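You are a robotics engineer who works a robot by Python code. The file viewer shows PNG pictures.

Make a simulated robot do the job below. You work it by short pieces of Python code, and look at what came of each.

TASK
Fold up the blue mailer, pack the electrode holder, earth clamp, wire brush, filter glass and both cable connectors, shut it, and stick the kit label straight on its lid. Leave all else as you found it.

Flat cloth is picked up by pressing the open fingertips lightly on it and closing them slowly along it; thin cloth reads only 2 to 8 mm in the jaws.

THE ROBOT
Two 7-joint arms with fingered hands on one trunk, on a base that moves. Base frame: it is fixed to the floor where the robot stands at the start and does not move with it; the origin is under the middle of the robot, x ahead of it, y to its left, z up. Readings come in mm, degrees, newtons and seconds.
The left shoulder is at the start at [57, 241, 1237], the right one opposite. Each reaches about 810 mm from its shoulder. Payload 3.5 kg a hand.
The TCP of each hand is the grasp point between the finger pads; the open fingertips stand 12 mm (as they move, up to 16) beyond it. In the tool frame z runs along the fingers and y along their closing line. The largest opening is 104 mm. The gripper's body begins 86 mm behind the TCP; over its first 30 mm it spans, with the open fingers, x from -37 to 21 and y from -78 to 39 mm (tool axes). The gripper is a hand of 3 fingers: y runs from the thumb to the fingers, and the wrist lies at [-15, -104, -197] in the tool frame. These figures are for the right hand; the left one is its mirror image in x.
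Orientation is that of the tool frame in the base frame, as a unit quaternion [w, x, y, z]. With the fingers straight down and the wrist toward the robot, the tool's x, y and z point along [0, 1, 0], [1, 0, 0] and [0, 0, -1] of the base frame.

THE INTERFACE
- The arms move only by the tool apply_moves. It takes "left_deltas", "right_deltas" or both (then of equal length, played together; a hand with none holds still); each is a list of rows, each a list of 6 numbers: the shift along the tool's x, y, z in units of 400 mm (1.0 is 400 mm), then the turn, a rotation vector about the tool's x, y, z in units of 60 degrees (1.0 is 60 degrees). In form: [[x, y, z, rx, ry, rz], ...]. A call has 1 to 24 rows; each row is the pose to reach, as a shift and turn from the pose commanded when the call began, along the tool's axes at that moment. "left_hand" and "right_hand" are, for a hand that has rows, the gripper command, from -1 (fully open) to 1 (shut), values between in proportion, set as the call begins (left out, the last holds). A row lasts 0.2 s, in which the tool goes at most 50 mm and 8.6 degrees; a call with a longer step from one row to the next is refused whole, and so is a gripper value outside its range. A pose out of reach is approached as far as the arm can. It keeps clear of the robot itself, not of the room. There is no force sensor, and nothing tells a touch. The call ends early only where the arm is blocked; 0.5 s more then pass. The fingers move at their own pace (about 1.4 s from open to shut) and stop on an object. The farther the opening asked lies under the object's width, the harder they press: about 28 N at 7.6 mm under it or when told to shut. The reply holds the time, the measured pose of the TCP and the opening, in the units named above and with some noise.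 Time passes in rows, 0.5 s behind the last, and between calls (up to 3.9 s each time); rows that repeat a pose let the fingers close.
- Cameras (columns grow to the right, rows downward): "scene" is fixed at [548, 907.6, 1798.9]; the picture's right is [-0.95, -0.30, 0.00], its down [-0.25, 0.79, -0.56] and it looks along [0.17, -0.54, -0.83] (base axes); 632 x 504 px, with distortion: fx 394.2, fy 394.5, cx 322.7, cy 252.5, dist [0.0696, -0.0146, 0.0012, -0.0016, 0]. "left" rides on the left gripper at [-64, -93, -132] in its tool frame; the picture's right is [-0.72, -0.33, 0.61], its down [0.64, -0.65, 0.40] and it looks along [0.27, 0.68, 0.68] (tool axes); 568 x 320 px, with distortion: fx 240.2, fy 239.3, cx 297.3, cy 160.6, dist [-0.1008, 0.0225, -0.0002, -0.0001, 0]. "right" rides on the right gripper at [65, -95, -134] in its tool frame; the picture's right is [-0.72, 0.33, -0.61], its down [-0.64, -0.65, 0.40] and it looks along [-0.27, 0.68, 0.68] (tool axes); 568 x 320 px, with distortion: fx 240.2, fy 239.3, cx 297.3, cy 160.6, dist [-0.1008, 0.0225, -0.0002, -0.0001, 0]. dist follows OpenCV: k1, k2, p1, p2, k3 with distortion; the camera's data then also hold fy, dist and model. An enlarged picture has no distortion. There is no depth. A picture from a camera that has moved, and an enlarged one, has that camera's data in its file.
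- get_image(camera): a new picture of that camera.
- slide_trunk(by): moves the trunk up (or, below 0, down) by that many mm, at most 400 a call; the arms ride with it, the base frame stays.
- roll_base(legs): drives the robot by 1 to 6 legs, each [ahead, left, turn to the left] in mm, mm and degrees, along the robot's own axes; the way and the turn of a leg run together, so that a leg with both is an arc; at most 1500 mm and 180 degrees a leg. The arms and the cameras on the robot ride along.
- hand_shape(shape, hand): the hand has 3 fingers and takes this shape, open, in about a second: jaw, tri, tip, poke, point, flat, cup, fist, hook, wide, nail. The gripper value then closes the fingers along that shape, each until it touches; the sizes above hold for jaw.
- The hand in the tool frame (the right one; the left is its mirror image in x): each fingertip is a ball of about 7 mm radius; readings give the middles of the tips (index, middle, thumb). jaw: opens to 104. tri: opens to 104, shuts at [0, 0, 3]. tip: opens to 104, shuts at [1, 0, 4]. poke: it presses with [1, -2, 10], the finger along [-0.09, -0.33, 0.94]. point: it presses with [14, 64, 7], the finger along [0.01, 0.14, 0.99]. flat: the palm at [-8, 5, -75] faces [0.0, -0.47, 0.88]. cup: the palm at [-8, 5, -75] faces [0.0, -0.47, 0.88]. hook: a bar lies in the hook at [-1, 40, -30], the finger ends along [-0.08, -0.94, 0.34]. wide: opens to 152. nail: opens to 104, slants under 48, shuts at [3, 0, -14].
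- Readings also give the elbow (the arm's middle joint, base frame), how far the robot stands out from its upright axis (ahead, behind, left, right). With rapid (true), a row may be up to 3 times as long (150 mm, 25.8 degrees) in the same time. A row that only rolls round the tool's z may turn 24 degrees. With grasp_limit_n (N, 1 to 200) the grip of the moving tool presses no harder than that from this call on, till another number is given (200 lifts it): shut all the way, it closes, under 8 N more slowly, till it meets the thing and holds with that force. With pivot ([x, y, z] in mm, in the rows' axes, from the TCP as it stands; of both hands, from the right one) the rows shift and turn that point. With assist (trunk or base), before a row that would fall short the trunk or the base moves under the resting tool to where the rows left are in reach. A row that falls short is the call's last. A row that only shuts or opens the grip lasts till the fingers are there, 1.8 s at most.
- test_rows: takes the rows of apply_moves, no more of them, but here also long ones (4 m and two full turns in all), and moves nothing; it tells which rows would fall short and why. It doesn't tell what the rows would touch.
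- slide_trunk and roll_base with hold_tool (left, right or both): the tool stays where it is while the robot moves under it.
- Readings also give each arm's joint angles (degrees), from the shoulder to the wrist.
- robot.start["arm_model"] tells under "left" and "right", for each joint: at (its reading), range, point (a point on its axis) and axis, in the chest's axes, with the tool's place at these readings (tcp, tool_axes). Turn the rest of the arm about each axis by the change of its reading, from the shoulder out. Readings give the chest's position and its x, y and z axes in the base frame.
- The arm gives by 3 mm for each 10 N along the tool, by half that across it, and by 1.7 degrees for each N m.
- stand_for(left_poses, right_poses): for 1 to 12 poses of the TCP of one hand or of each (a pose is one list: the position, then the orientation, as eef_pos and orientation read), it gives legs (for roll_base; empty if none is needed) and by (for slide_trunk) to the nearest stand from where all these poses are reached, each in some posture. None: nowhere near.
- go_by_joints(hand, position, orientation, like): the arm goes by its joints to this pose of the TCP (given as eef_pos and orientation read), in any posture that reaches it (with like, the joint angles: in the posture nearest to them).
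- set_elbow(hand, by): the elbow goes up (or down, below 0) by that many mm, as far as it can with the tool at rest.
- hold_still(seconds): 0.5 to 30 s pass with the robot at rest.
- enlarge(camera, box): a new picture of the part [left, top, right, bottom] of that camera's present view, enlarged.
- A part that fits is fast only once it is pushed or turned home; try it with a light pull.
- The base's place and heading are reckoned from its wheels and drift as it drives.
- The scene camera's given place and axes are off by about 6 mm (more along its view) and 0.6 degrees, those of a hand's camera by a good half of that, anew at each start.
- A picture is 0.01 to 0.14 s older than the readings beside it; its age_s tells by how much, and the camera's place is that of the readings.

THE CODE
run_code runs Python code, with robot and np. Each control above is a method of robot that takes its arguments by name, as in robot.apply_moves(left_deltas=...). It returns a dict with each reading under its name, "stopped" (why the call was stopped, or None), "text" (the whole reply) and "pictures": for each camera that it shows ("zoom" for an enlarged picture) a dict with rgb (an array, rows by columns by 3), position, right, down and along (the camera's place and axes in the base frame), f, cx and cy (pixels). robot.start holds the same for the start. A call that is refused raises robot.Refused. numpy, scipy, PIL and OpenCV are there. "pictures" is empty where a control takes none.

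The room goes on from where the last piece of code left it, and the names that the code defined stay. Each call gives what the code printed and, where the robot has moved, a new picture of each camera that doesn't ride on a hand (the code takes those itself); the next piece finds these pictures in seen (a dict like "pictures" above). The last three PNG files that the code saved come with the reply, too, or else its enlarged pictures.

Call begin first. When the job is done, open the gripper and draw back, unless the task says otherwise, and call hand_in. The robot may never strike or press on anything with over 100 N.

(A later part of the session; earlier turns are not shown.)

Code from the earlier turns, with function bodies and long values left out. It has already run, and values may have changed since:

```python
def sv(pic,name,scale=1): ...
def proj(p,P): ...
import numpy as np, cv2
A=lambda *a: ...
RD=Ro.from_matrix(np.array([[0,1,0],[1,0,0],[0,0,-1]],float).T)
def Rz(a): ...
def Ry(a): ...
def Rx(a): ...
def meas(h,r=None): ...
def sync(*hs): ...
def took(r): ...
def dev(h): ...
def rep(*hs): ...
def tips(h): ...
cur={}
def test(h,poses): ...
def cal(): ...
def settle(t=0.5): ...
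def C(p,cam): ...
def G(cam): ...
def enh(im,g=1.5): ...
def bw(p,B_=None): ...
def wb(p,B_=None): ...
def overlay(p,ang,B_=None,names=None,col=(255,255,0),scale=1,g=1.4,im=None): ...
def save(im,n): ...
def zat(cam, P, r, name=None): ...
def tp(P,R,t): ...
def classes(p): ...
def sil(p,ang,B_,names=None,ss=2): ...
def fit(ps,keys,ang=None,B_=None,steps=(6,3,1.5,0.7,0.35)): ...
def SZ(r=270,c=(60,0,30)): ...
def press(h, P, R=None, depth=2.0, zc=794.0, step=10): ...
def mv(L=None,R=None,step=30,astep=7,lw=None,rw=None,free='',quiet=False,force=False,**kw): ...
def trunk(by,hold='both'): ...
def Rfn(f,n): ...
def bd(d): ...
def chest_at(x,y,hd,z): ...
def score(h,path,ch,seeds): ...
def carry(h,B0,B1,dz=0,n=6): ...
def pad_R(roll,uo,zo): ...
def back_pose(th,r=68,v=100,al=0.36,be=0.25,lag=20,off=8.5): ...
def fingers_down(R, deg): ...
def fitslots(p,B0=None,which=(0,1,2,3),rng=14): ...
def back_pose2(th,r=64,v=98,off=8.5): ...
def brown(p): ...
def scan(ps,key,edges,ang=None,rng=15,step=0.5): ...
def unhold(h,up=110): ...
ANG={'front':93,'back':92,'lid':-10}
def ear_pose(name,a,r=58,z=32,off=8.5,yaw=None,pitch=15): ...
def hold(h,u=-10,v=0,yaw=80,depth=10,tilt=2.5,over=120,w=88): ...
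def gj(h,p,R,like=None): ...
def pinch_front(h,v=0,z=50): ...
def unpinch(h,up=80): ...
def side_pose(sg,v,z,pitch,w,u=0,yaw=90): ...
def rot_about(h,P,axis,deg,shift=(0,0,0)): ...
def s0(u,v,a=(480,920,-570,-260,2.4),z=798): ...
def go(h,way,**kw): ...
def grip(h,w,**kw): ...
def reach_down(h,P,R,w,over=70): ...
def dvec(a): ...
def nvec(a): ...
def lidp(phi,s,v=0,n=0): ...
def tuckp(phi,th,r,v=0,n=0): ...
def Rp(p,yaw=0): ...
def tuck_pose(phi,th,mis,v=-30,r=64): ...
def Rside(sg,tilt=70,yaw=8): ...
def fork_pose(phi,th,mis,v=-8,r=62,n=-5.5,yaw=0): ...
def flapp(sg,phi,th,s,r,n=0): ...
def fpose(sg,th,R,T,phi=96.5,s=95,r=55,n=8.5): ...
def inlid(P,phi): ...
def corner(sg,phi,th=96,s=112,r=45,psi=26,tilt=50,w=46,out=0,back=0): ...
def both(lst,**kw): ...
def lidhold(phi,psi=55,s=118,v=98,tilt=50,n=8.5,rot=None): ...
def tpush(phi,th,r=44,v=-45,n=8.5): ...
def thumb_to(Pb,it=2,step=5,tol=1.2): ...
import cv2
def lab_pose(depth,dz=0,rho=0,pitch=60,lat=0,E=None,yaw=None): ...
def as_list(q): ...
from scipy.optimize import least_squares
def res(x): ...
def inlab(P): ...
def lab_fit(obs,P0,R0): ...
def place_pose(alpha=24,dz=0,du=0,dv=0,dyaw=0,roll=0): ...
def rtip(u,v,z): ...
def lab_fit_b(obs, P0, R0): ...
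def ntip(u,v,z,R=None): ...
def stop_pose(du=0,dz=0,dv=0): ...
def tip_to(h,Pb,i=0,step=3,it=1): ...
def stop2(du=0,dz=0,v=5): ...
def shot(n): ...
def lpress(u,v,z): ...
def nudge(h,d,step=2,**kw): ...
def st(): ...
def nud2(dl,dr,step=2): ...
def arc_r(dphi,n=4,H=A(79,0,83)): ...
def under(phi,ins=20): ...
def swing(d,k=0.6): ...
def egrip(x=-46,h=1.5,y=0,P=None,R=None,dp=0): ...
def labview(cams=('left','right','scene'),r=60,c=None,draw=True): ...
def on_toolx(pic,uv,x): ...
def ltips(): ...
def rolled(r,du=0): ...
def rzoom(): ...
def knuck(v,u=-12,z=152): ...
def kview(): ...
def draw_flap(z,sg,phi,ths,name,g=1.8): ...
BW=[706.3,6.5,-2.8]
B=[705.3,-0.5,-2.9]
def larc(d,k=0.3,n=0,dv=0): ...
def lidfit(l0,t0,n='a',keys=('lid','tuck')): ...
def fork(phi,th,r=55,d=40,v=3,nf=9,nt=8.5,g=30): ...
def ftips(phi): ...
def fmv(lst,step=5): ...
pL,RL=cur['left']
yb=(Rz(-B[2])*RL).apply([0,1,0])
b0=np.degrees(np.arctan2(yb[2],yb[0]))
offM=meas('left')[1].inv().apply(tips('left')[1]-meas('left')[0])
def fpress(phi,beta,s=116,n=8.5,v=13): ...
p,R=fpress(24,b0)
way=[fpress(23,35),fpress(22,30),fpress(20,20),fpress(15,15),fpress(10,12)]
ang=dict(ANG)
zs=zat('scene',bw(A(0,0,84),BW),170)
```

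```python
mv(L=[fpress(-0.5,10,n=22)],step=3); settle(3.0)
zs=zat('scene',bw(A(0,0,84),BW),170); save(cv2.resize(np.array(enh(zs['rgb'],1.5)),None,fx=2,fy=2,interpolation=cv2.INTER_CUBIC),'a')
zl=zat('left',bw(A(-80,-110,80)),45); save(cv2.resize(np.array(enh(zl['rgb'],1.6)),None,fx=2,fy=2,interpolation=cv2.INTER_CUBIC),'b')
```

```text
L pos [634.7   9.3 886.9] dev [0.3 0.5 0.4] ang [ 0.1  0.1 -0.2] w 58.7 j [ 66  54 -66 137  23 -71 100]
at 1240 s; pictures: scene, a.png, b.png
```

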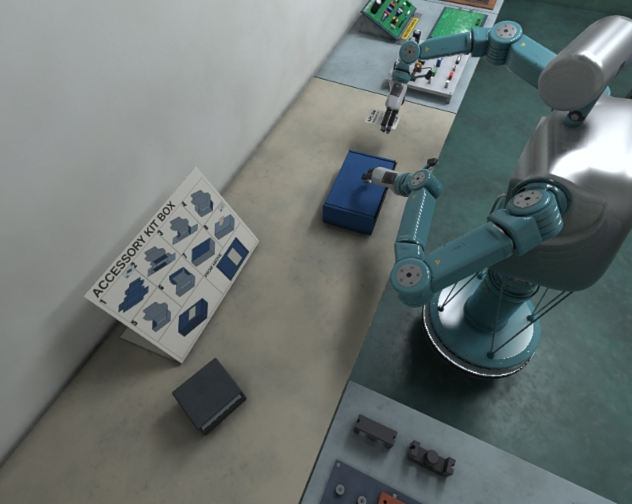

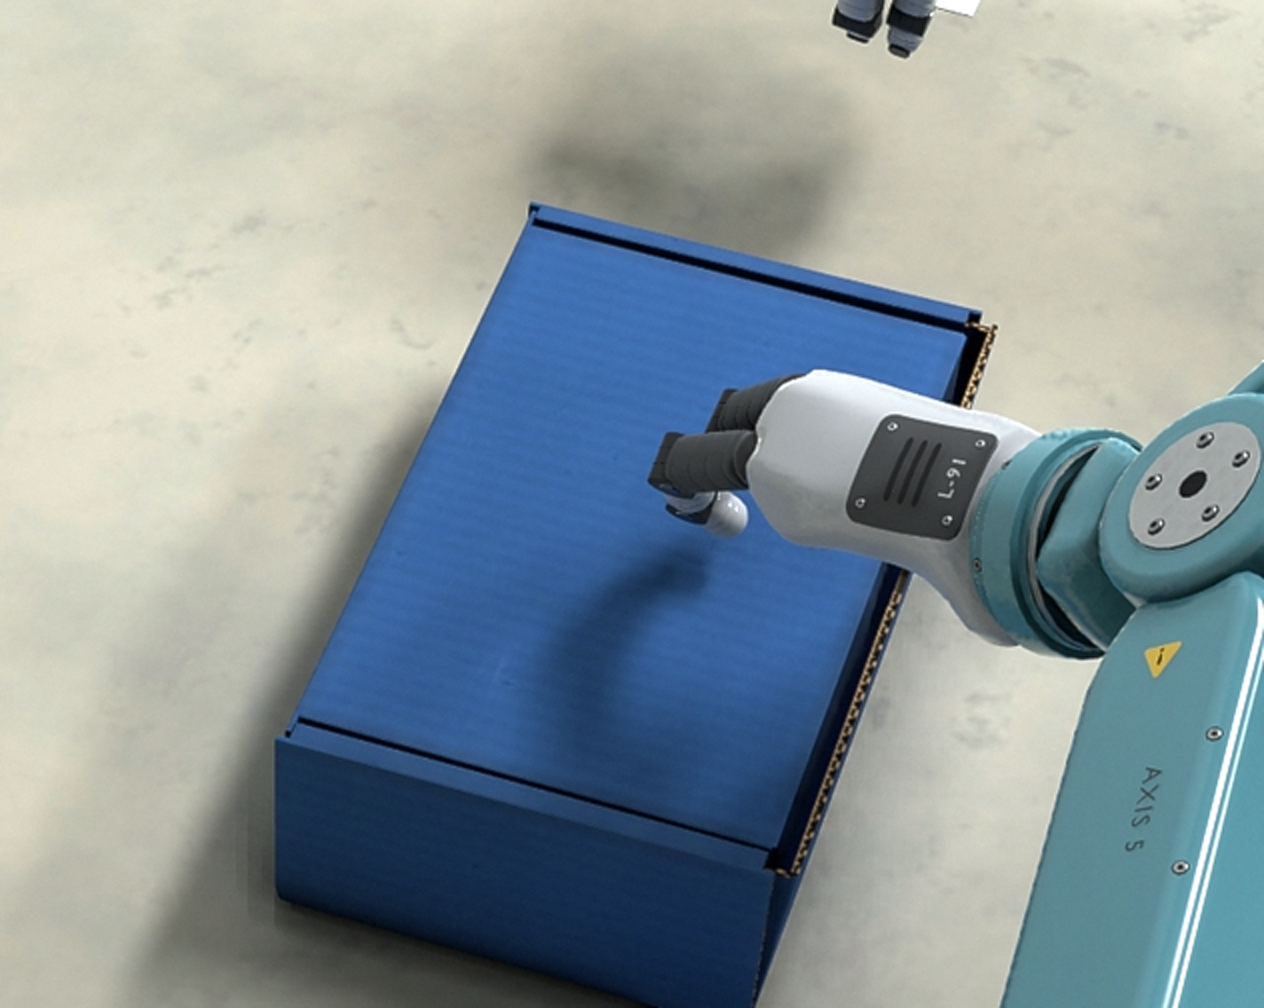

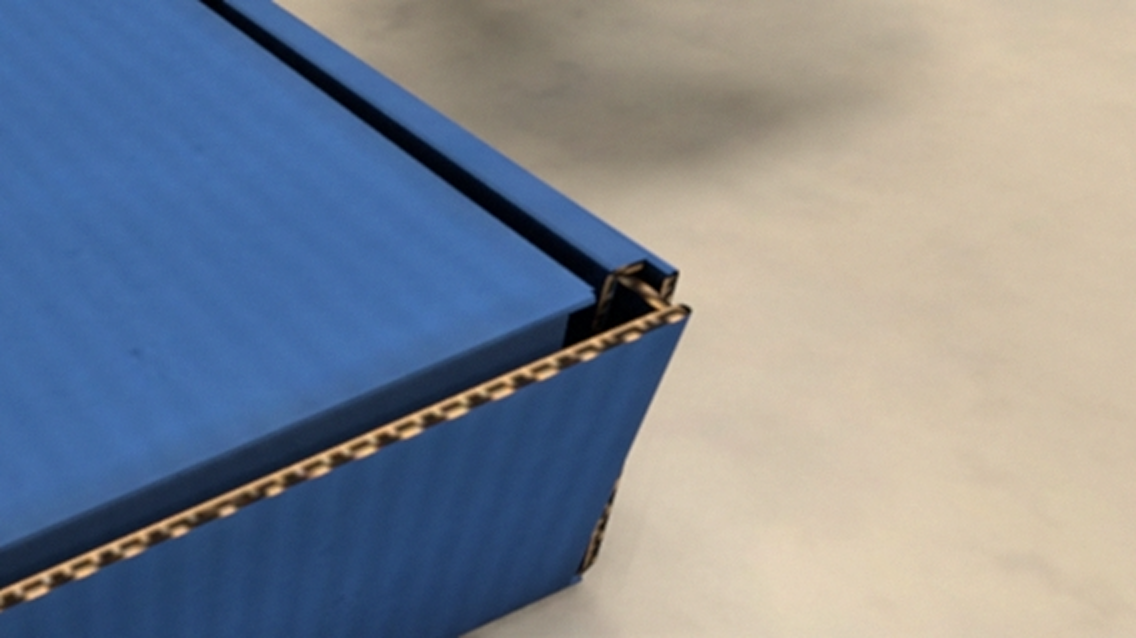

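```python
offT=meas('left')[1].inv().apply(tips('left')[2]-meas('left')[0]); print(offT)
def tpose(u,v,z,beta=25):
    R=Rz(B[2])*Ry(b0-beta)*Rz(-B[2])*RL
    return tp(bw(A(u,v,z)),R,offT)
mv(L=[tpose(-110,20,76)],step=6)
z0=zat('scene',bw(A(0,0,84),BW),170)
for u in (-98,-94,-91,-88):
    mv(L=tpose(u,20,76),step=2,quiet=True); print(u,np.round(wb(tips('left')[2]),1),np.round(dev('left')[0],1))
zs=zat('scene',bw(A(0,0,84),BW),170); save(cv2.resize(np.array(enh(zs['rgb'],1.5)),None,fx=2,fy=2,interpolation=cv2.INTER_CUBIC),'a')
zl=zat('left',bw(A(-80,-110,80)),45); save(cv2.resize(np.array(enh(zl['rgb'],1.6)),None,fx=2,fy=2,interpolation=cv2.INTER_CUBIC),'b')
```

```text
[  0.  -38.5   2.8]
L pos [631.   25.3 874.4] dev [ 0.7  0.6 -0.1] ang [0.1 0.2 0. ] w 58.7 j [ 54  58 -70 141  -6 -67 104]
-98 [-100.9   20.9   75.6] [-1.5  1.1 -0.1]
-94 [-95.2  20.   76.9] [-1.2  0.2  0.6]
-91 [-91.6  19.4  76.1] [-1.9 -0.3 -0.9]
-88 [-87.6  18.9  78. ] [-0.9 -0.8  1. ]
at 1245 s; pictures: scene, a.png, b.png
```

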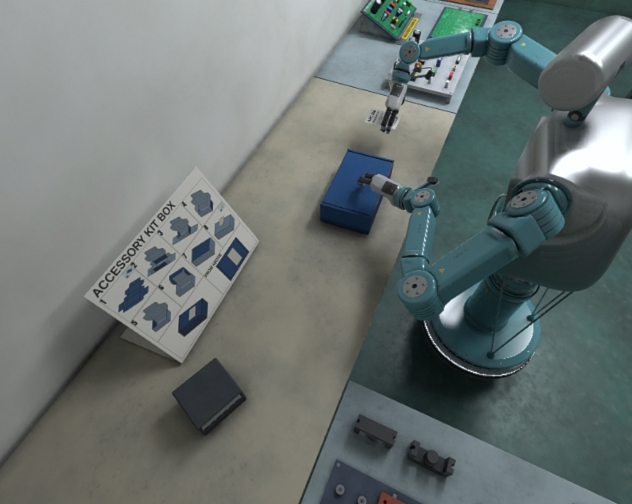

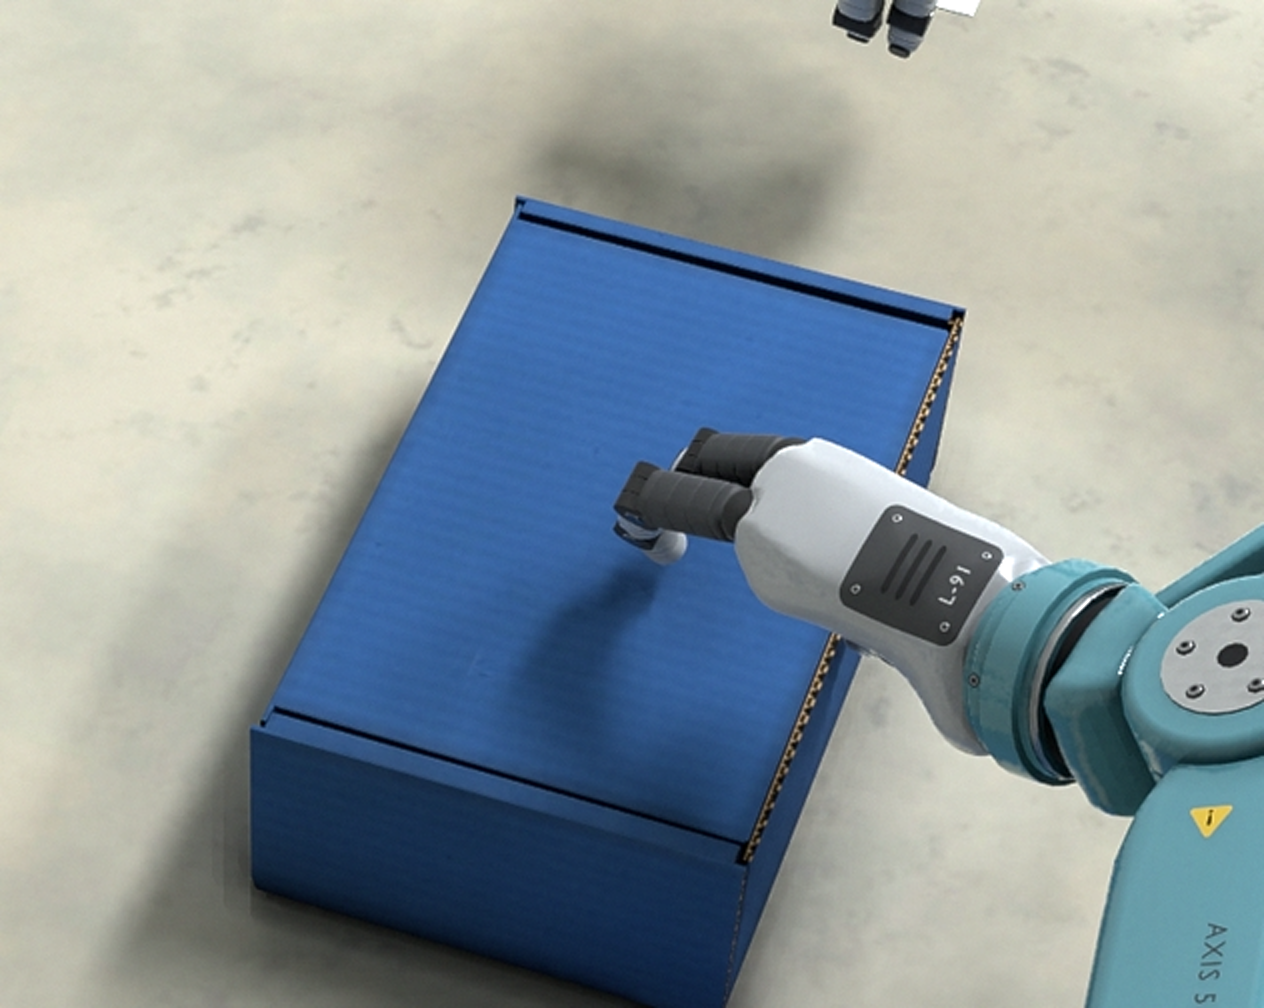

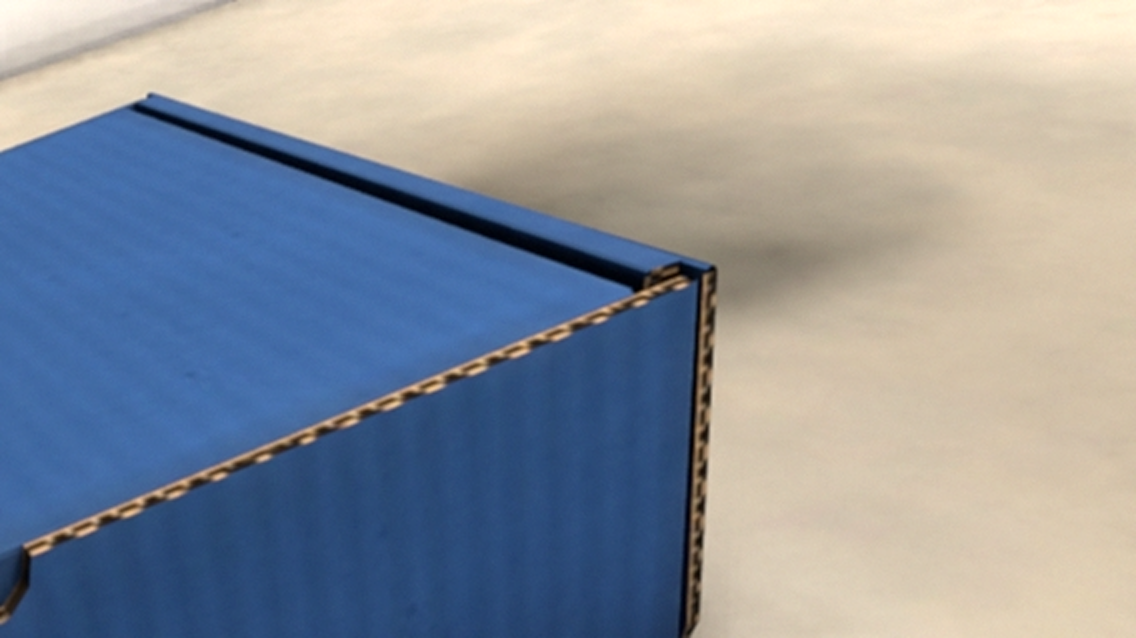

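```python
mv(L=[tpose(-105,20,78)],step=5)
mv(L=[tpose(-120,40,130)],step=12); settle(1.0)
sync('left')
mv(L=(bw(A(-30,270,210)),Rz(B[2]-50)*Rx(-10)*RD),step=30)
zs=zat('scene',bw(A(0,0,84),BW),170); save(cv2.resize(np.array(enh(zs['rgb'],1.5)),None,fx=2,fy=2,interpolation=cv2.INTER_CUBIC),'a')
sv(G('left'),'b',2); sv(G('right'),'c',2)
```

```text
L pos [633.4  24.3 878. ] dev [-1.9 -0.2  1.5] ang [-0.1  0.4 -0. ] w 57.7 j [ 56  58 -70 140  -5 -67 104]
Traceback (most recent call last):
  File "code277", line 2, in <module>
    mv(L=[tpose(-120,40,130)],step=12); settle(1.0)
    ~~^^^^^^^^^^^^^^^^^^^^^^^^^^^^^^^^
RuntimeError: NOT MOVED (5 rows): left hand would fall short: row 3, 4, 5 (row 3: joint 4 at its end (1 is at the shoulder); short by 11.0 mm and 0.0 degrees; the last pose is in reach with the trunk moved by 50.0 mm; with assist the robot looks for a place from which the rows are in reach)
at 1246 s; pictures: scene
```

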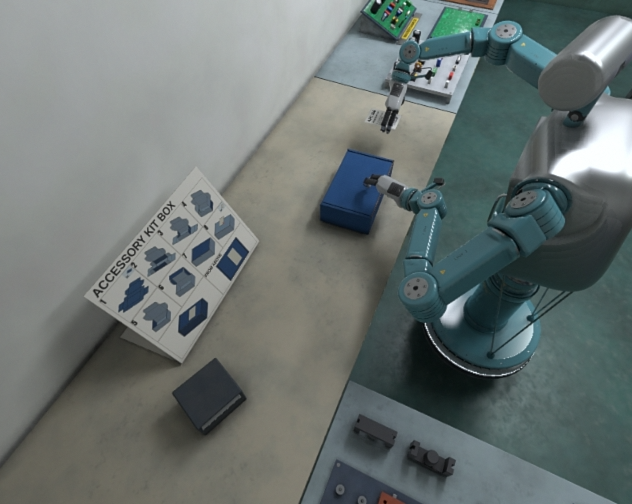

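```python
way=[tpose(-100,18,105,18),tpose(-80,20,140,8),(bw(A(-10,120,190)),Rz(B[2]-25)*Rx(-20)*RD),(bw(A(-10,270,210)),Rz(B[2]-50)*Rx(-10)*RD)]
print(test('left',way))
mv(L=way,step=20)
zs=zat('scene',bw(A(0,0,84),BW),170); save(cv2.resize(np.array(enh(zs['rgb'],1.5)),None,fx=2,fy=2,interpolation=cv2.INTER_CUBIC),'a')
sv(G('left'),'b',2); sv(G('right'),'c',2)
```

```text
every row is in reach
left fingertips at the last pose, as now bent (base frame): [[726.0, 237.0, 987.0], [738.0, 247.0, 984.0], [686.0, 299.0, 987.0]]
L pos [710.  266.9 989.8] dev [ 1.  -2.8 -0.2] ang [-0.2 -0.   0. ] w 57.7 j [ 85  74 -53  90 108 -79 -21]
at 1250 s; pictures: scene, a.png, b.png, c.png
```

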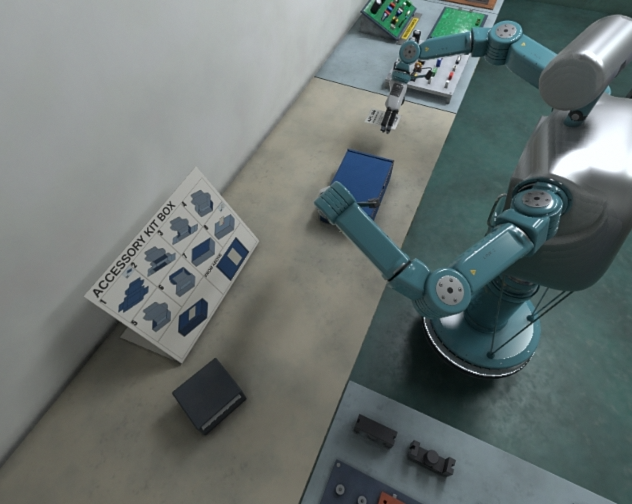

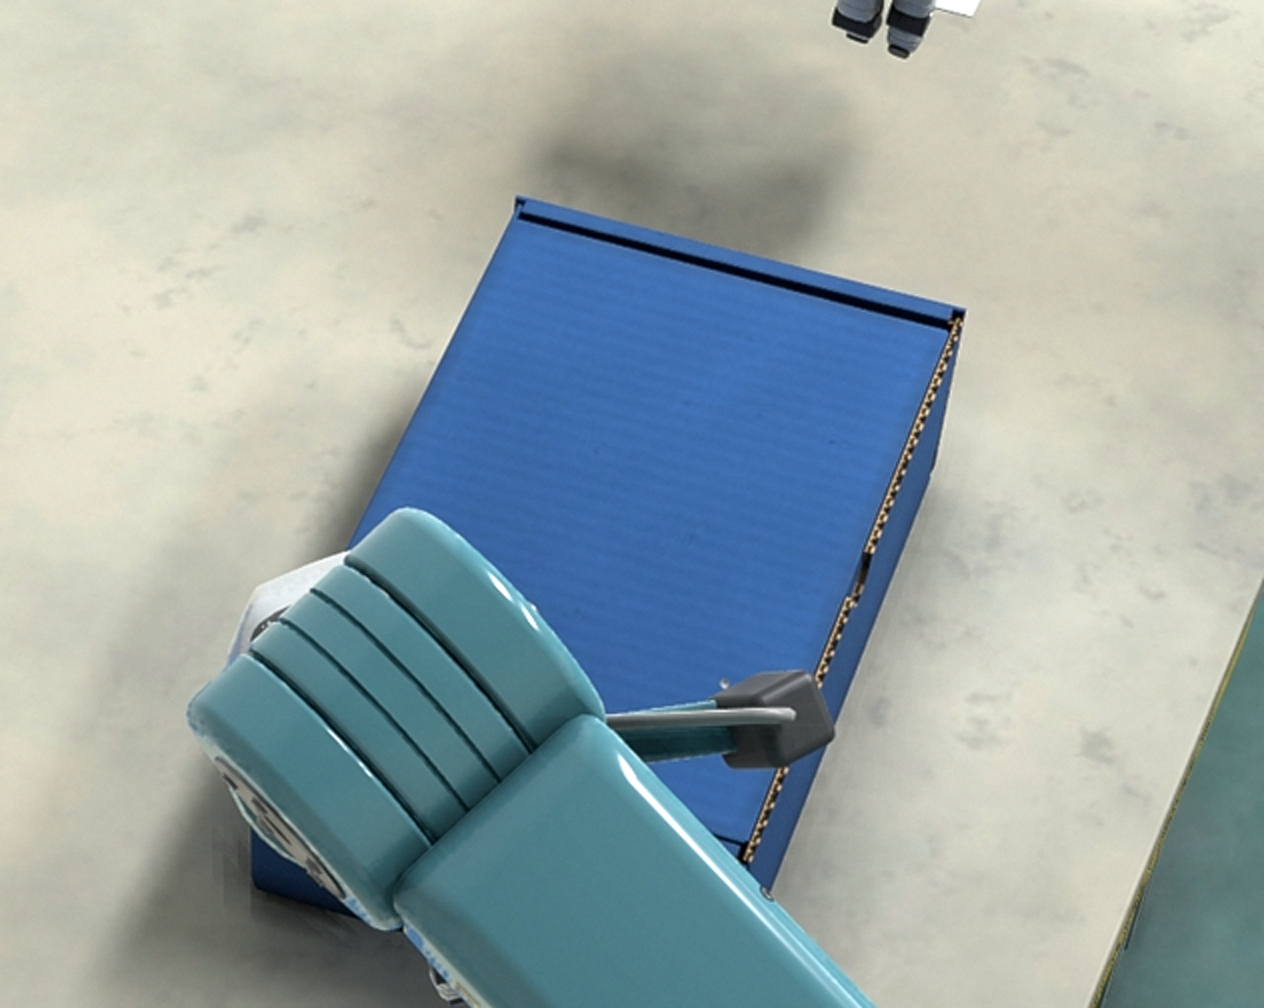

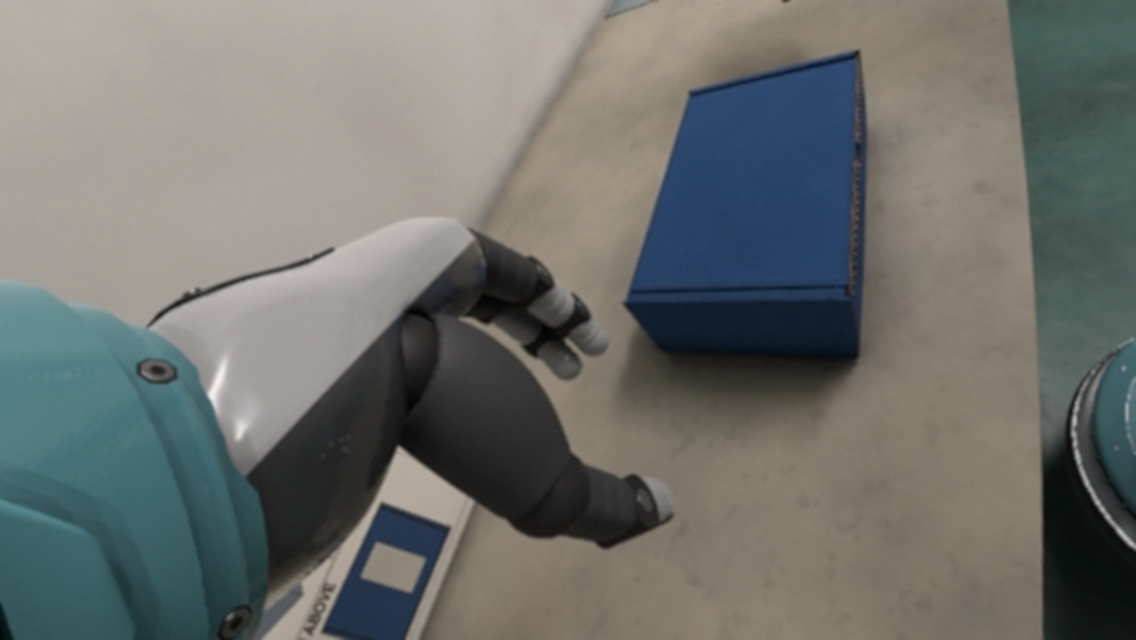

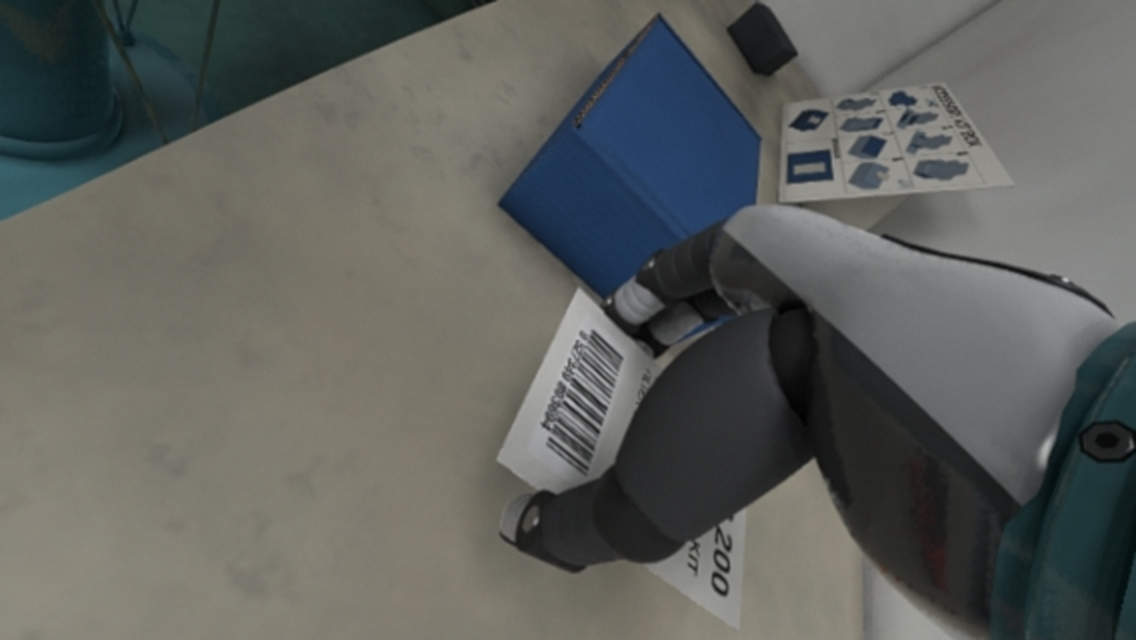

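```python
r=robot.enlarge(camera='scene',box=[195,225,265,295]); zb=r['pictures']['zoom']; save(cv2.resize(np.array(enh(zb['rgb'],1.2)),None,fx=2,fy=2,interpolation=cv2.INTER_CUBIC),'a')
r=robot.enlarge(camera='scene',box=[80,160,270,370]); save(cv2.resize(np.array(enh(r['pictures']['zoom']['rgb'],1.2)),None,fx=2,fy=2,interpolation=cv2.INTER_CUBIC),'b')
```

```text
at 1250 s; pictures: a.png, b.png
```

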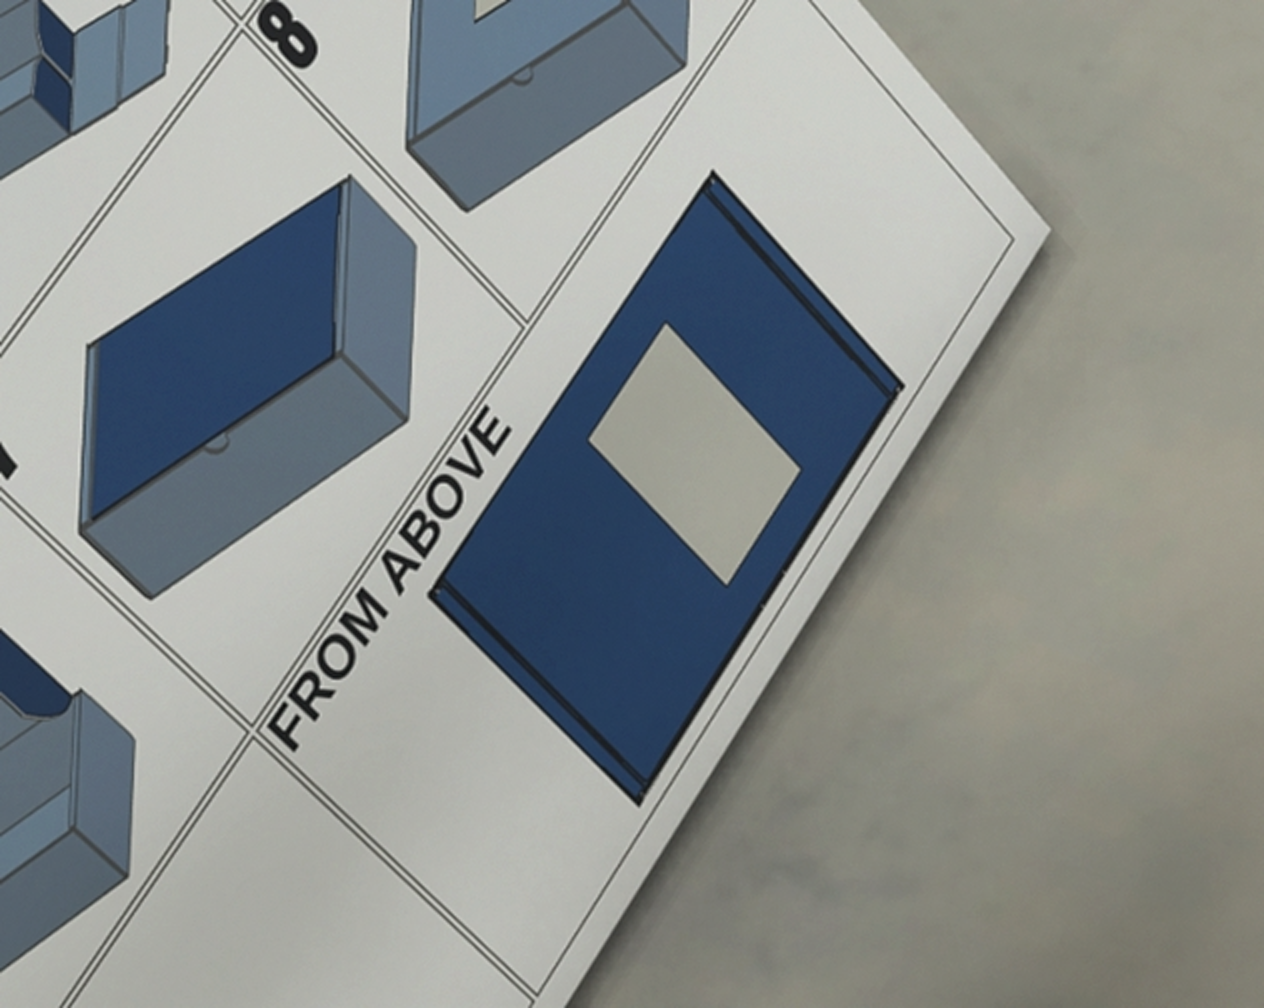

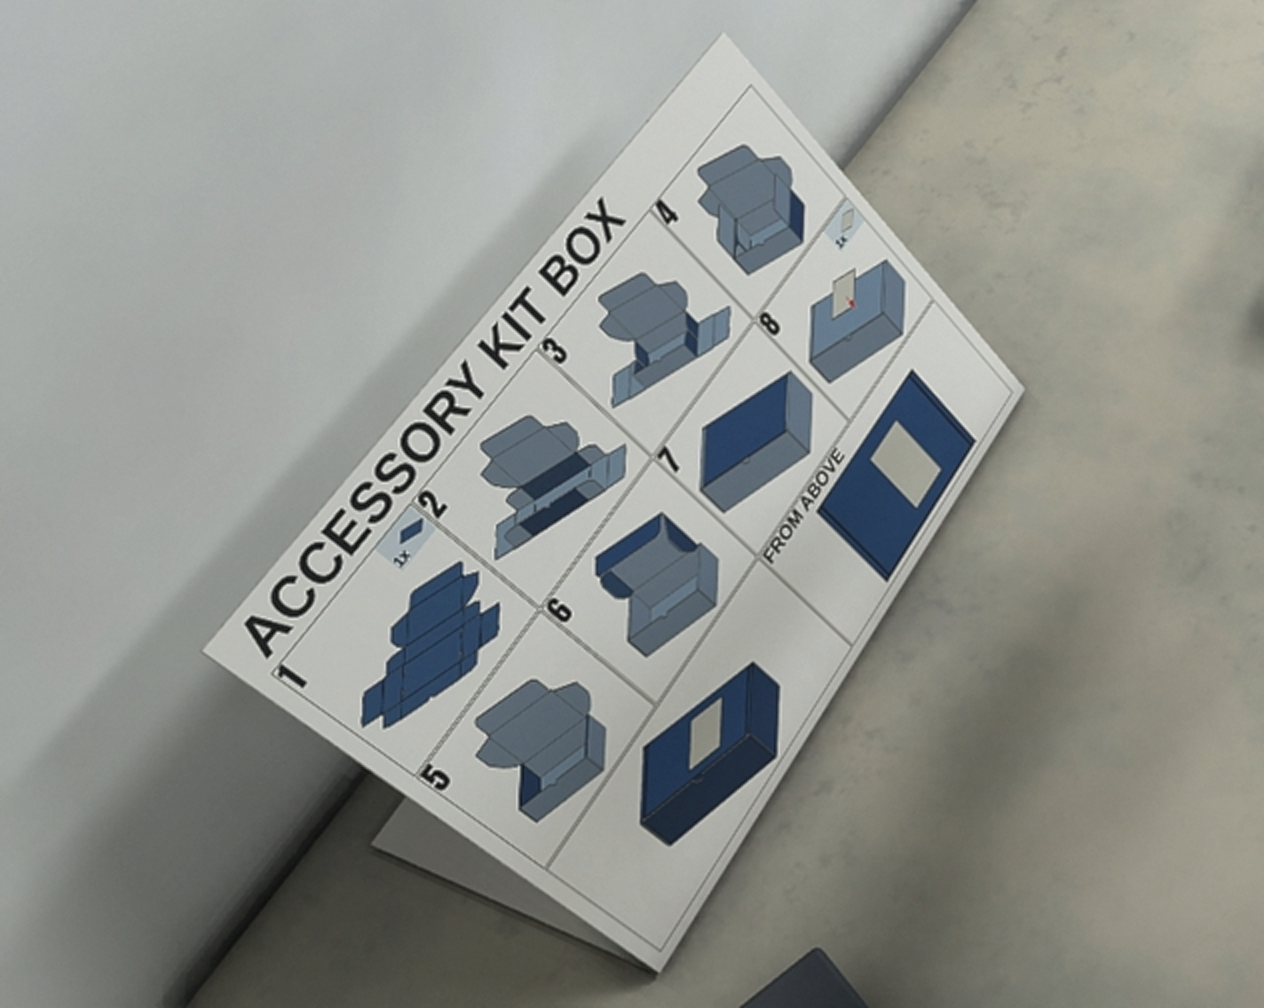

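```python
Hm=cv2.getPerspectiveTransform(np.float32([(429,594),(713,171),(904,387),(640,805)]),np.float32([(83,135),(83,-135),(-83,-135),(-83,135)]))
q=cv2.perspectiveTransform(np.float32([[(588,440),(667,322),(802,468),(726,586)]]),Hm)[0]; print(q,q.mean(0))
ANG.update(front=90,lid=90,tuck=90,dl=89,dr=89)
Lc=G('left'); Rc=G('right')
zl=zat('left',bw(A(5,0,60)),170); zs=zat('scene',bw(A(5,0,84),BW),170)
for z,n in ((zl,'a'),): save(cv2.resize(np.array(enh(z['rgb'],1.7)),None,fx=2,fy=2,interpolation=cv2.INTER_CUBIC),n)
r=robot.enlarge(camera='right',box=[220,120,420,320]); zrl=C(r['pictures']['zoom'],'zoom'); save(cv2.resize(np.array(enh(zrl['rgb'],1.3)),None,fx=2,fy=2,interpolation=cv2.INTER_CUBIC),'b')
pmR,RmR=meas('right')
zsl=zat('scene',bw(wb(pmR)+A(30,0,14),BW),80); save(cv2.resize(np.array(enh(zsl['rgb'],1.1)),None,fx=2,fy=2,interpolation=cv2.INTER_CUBIC),'c')
```

```text
[[ 57.1  18.1]
 [ 56.8 -58.2]
 [-56.8 -58.8]
 [-56.4  18.2]] [  0.2 -20.2]
Traceback (most recent call last):
  File "code280", line 7, in <module>
    r=robot.enlarge(camera='right',box=[220,120,420,320]); zrl=C(r['pictures']['zoom'],'zoom'); save(cv2.resize(np.array(enh(zrl['rgb'],1.3)),None,fx=2,fy=2,interpolation=cv2.INTER_CUBIC),'b')
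                                                               ~^^^^^^^^^^^^^^^^^^^^^^^^^^^^^^
  File "code12", line 11, in C
    q=corr(p,CX[cam]); q['cam']=cam; return q
             ~~^^^^^
KeyError: 'zoom'
at 1250 s; pictures: a.png
```

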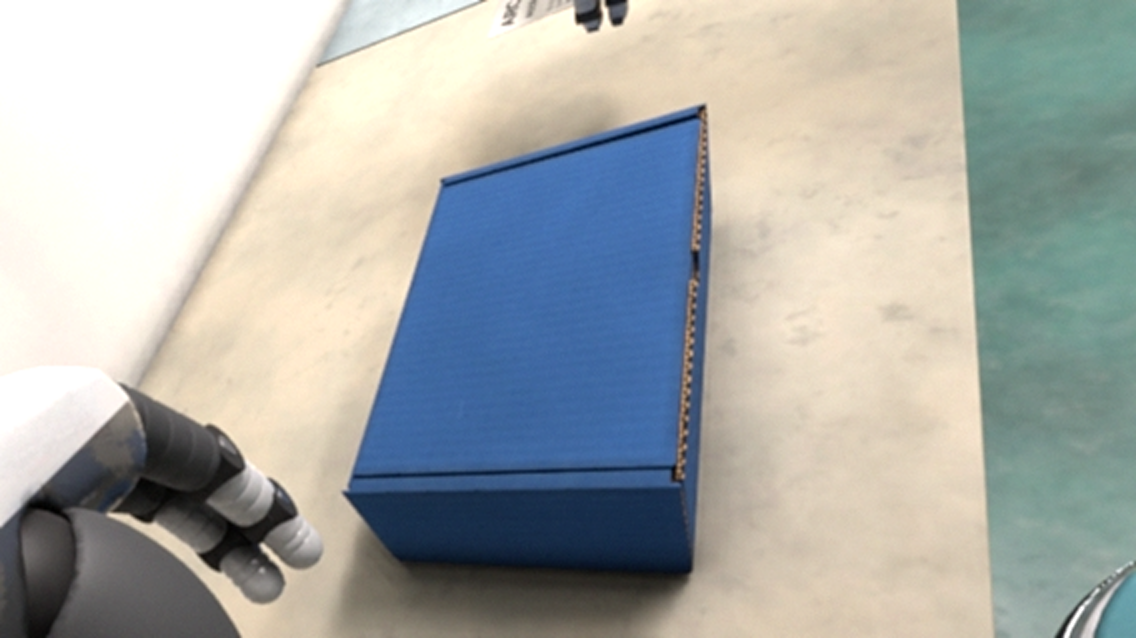

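```python
BC={'bl':A(83,135,83),'br':A(83,-135,83),'fr':A(-83,-135,83),'fl':A(-83,135,83),'bl0':A(83,135,0),'fl0':A(-83,135,0),'fr0':A(-83,-135,0),'br0':A(83,-135,0)}
def boxfit(obs,B0,dz=False):
    def res(x):
        out=[]
        for pic,pts in obs:
            for k,uv in pts.items(): out+=list(np.ravel(proj(pic,bw(BC[k],x[:3])+A(0,0,x[3] if dz else 0)))*2+.5-np.array(uv))
        return np.array(out)
    r=least_squares(res,np.array(list(B0)+[0.])); print(np.round(r.x,2),np.round(r.fun,1)); return list(r.x[:3])
oL=(zl,{'bl':(342,491),'br':(440,179),'fr':(706,104),'fl':(685,484),'bl0':(401,560),'fl0':(692,572)})
BL_=boxfit([oL],B); boxfit([oL],B,True)
oR=(Rc,{'fr0':(498,203),'fl':(659,13),'bl':(761,139),'fr':(572,128)})
BR_=boxfit([oR],B)
zs=zat('scene',bw(A(0,0,84),BW),170)
oS=(zs,{'br':(516,196),'fr':(966,310),'bl0':(254,887)})
BW=boxfit([oS],BW)
B=BL_
sync('right')
Rh=Rz(B[2])*Rz(90)*RD
way=[(cur['right'][0]+A(0,0,50),cur['right'][1]),(bw(A(-31,-20,150)),Rh),(bw(A(-31,-20,128)),Rh)]
print(test('right',way+[(bw(A(-31,-20,97)),Rz(B[2])*Ry(17)*Rz(90)*RD)]))
```

```text
[709.    2.9  -3.6   0. ] [-0.2  0.5 -0.6 -2.2 -0.5 -4.2 -2.  -0.4 -3.1  1.7  3.7  1.6]
[709.4   0.7  -3.6  -3.1] [ 2.3  0.2  0.9 -0.3 -0.8 -1.  -3.  -0.4 -1.4  0.8  2.7  0.7]
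[707.6   2.9  -3.2   0. ] [-1.4  1.2  0.7 -0.7  1.1 -0.6  1.1 -1. ]
[712.2   7.5  -2.9   0. ] [ 1.5 -1.5  0.2 -1.9 -1.6  2.8]
right hand would fall short: row 4 (row 4: the arm is stretched; short by 10.0 mm and 5.0 degrees; the last pose is in reach with the trunk moved by -50.0 mm; with assist the robot looks for a place from which the rows are in reach)
right fingertips at the last pose, as now bent (base frame): [[672.0, 23.0, 874.0], [688.0, 22.0, 869.0], [673.0, -54.0, 873.0]]
at 1250 s; pictures: scene, 2587_zoom.png
```

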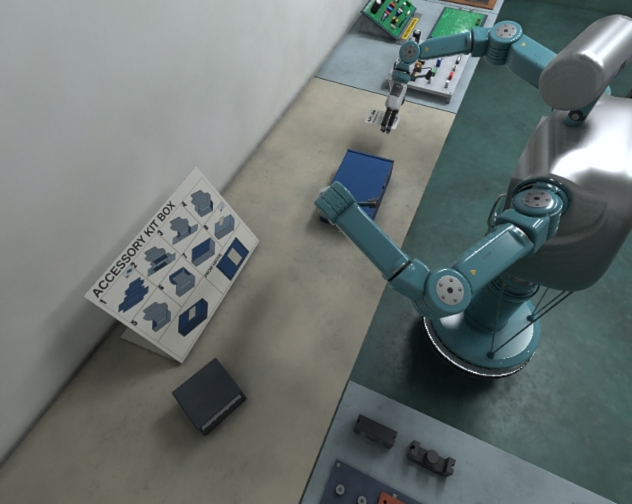

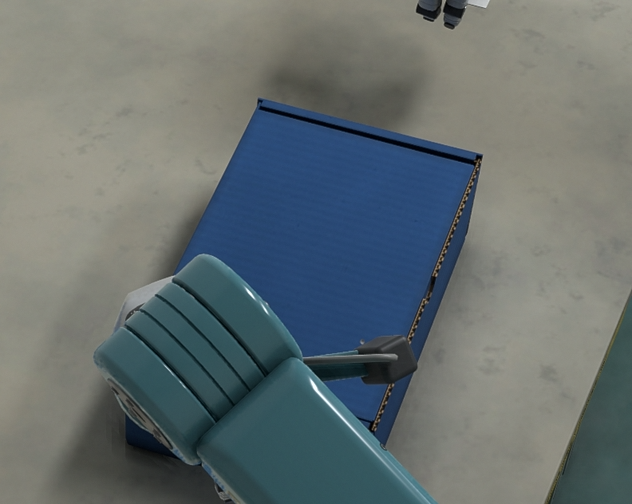

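```python
p,R=cur['right']
mv(R=[(p+A(-10,0,55),R),(bw(A(-70,-120,160)),Rh)],step=16)
r=robot.roll_base(legs=[[55,20,6]]); took(r); sync('left','right'); print(r['stopped']); print(r['text'][:700])
rep('right'); rep('left')
Lc=G('left'); Rc=G('right'); save(overlay(Lc,ANG,B,scale=2,g=1.3),'a'); save(overlay(Rc,ANG,B,scale=2,g=1.3),'b')
```

```text
R pos [ 631.7 -112.5  938. ] dev [ 0.1 -0.  -2. ] ang [ 0.1 -0.5 -0.1] w 60.2 j [ 117   19 -107   78  -44   56  124]
None
time: 1255.5
left_eef_pos: [735.1, 338.6, 990.0]
left_orientation: [0.033, 0.926, 0.368, -0.082]
left_gripper_width: 57.7
left_shape: jaw
left_fingertips: [[-5.9, 37.2, 4.4], [10.8, 36.0, 3.7], [-0.3, -36.9, 2.8]]
left_joint angles: [84.6, 74.3, -52.7, 89.6, 108.2, -79.4, -20.7]
left_elbow: [444.1, 515.2, 1090.4]
right_eef_pos: [698.9, -48.3, 939.2]
right_orientation: [0.001, -0.022, 1.0, 0.001]
right_gripper_width: 60.2
right_shape: jaw
right_fingertips: [[6.2, 38.5, 4.0], [-10.9, 37.5, 3.9], [0.5, -39.2, 3.2]]
right_joint angles: [117.3, 18.6, -107.1, 77.7, -43.4, 56.8, 124.2]
right_elbow: [512.1, -337.9, 1169.0]
trunk travel left (down, up): [-203.0, 551.0]
robot x, y, heading: [172.1, 20
R pos [698.9 -48.3 939.2] dev [0. 0. 0.] ang [0. 0. 0.] w 60.2 j [ 117   19 -107   78  -43   57  124]
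L pos [735.1 338.6 990. ] dev [0. 0. 0.] ang [0. 0. 0.] w 57.7 j [ 85  74 -53  90 108 -79 -21]
at 1256 s; pictures: scene, a.png, b.png
```

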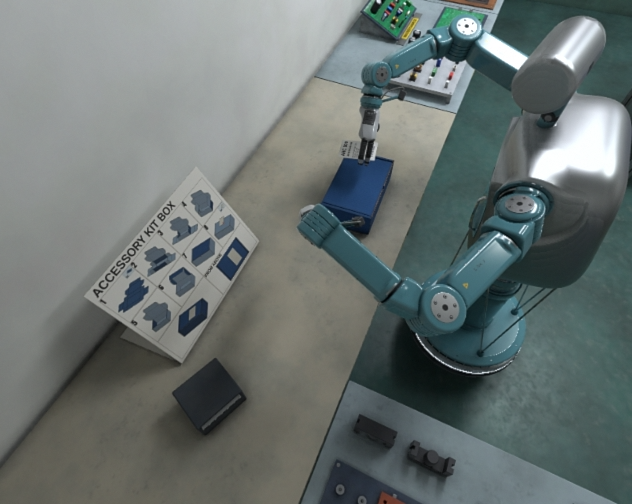

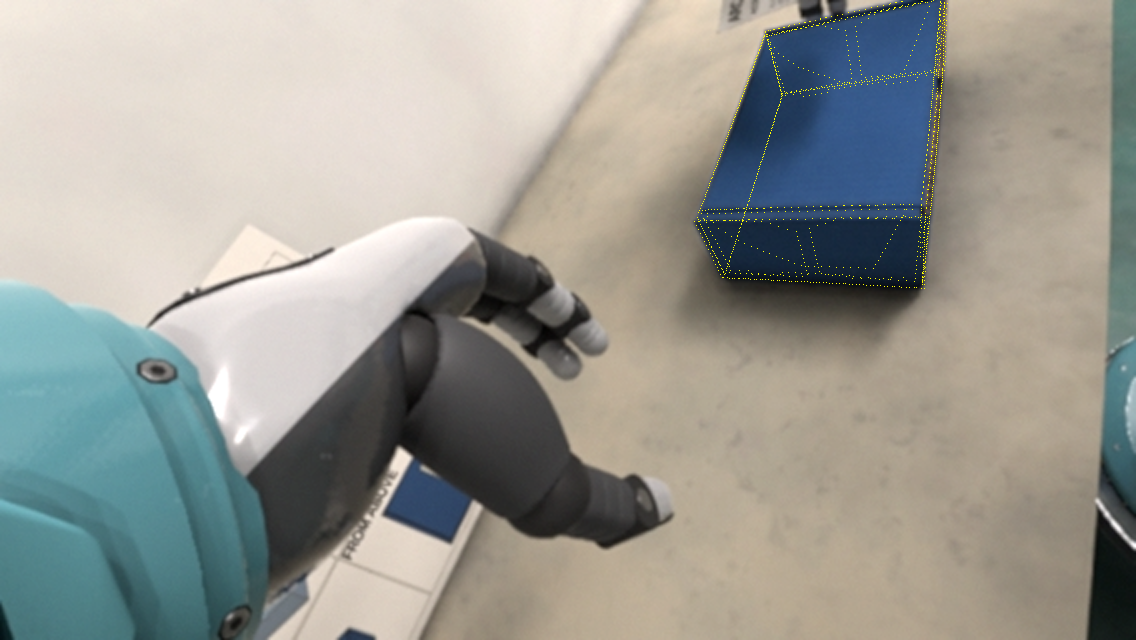

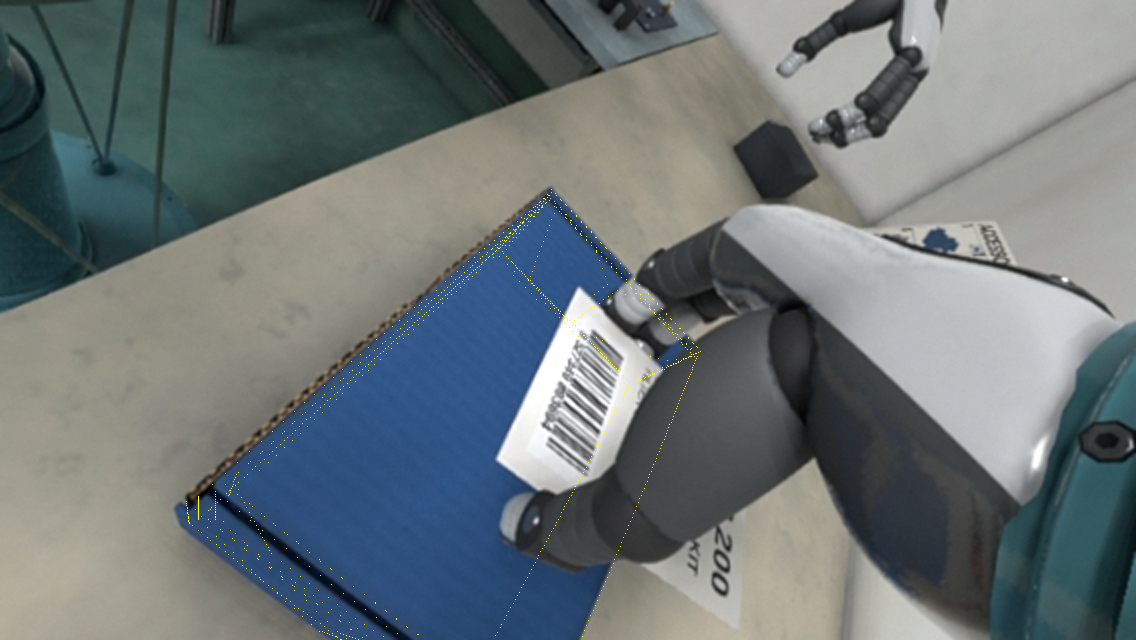

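```python
B=[707.8,2.0,-3.3]
def hpose(u,v,z,pitch=17,yaw=0,roll=0): return (bw(A(u,v,z)),Rz(B[2]+yaw)*Ry(pitch)*Rx(roll)*Rz(90)*RD)
print(test('right',[hpose(-31,-20,135,8),hpose(-31,-20,118),hpose(-31,-20,97)]))
mv(L=(bw(A(20,300,110)),Rz(B[2]-55)*Rx(-12)*RD),step=25)
mv(R=[hpose(-31,-20,135,8),hpose(-31,-20,118)],step=10,astep=3); settle(0.7)
def pview(r=110,c=A(0,-15,95)):
    out={}
    for cam,n in zip(('left','right','scene'),'abc'):
        Bf=BW if cam=='scene' else B
        z=zat(cam,bw(c,Bf),r if cam!='scene' else r*1.45); save(cv2.resize(np.array(enh(z['rgb'],1.3)),None,fx=2,fy=2,interpolation=cv2.INTER_CUBIC),n); out[cam]=z
    return out
zz=pview(); pmR,RmR=meas('right')
```

```text
every row is in reach
right fingertips at the last pose, as now bent (base frame): [[670.0, 23.0, 875.0], [687.0, 22.0, 870.0], [672.0, -55.0, 874.0]]
L pos [745.5 301.4 888.9] dev [ 0.5  1.  -1.1] ang [ 0.1 -0.   0.2] w 57.7 j [ 74  67 -55  84 109 -74 -35]
R pos [676.2 -15.6 898.6] dev [0.5 0.6 0.6] ang [-0.  -0.1 -0.1] w 60.2 j [ 110   11 -108   67  -37   63  131]
at 1260 s; pictures: scene, a.png, b.png, c.png
```

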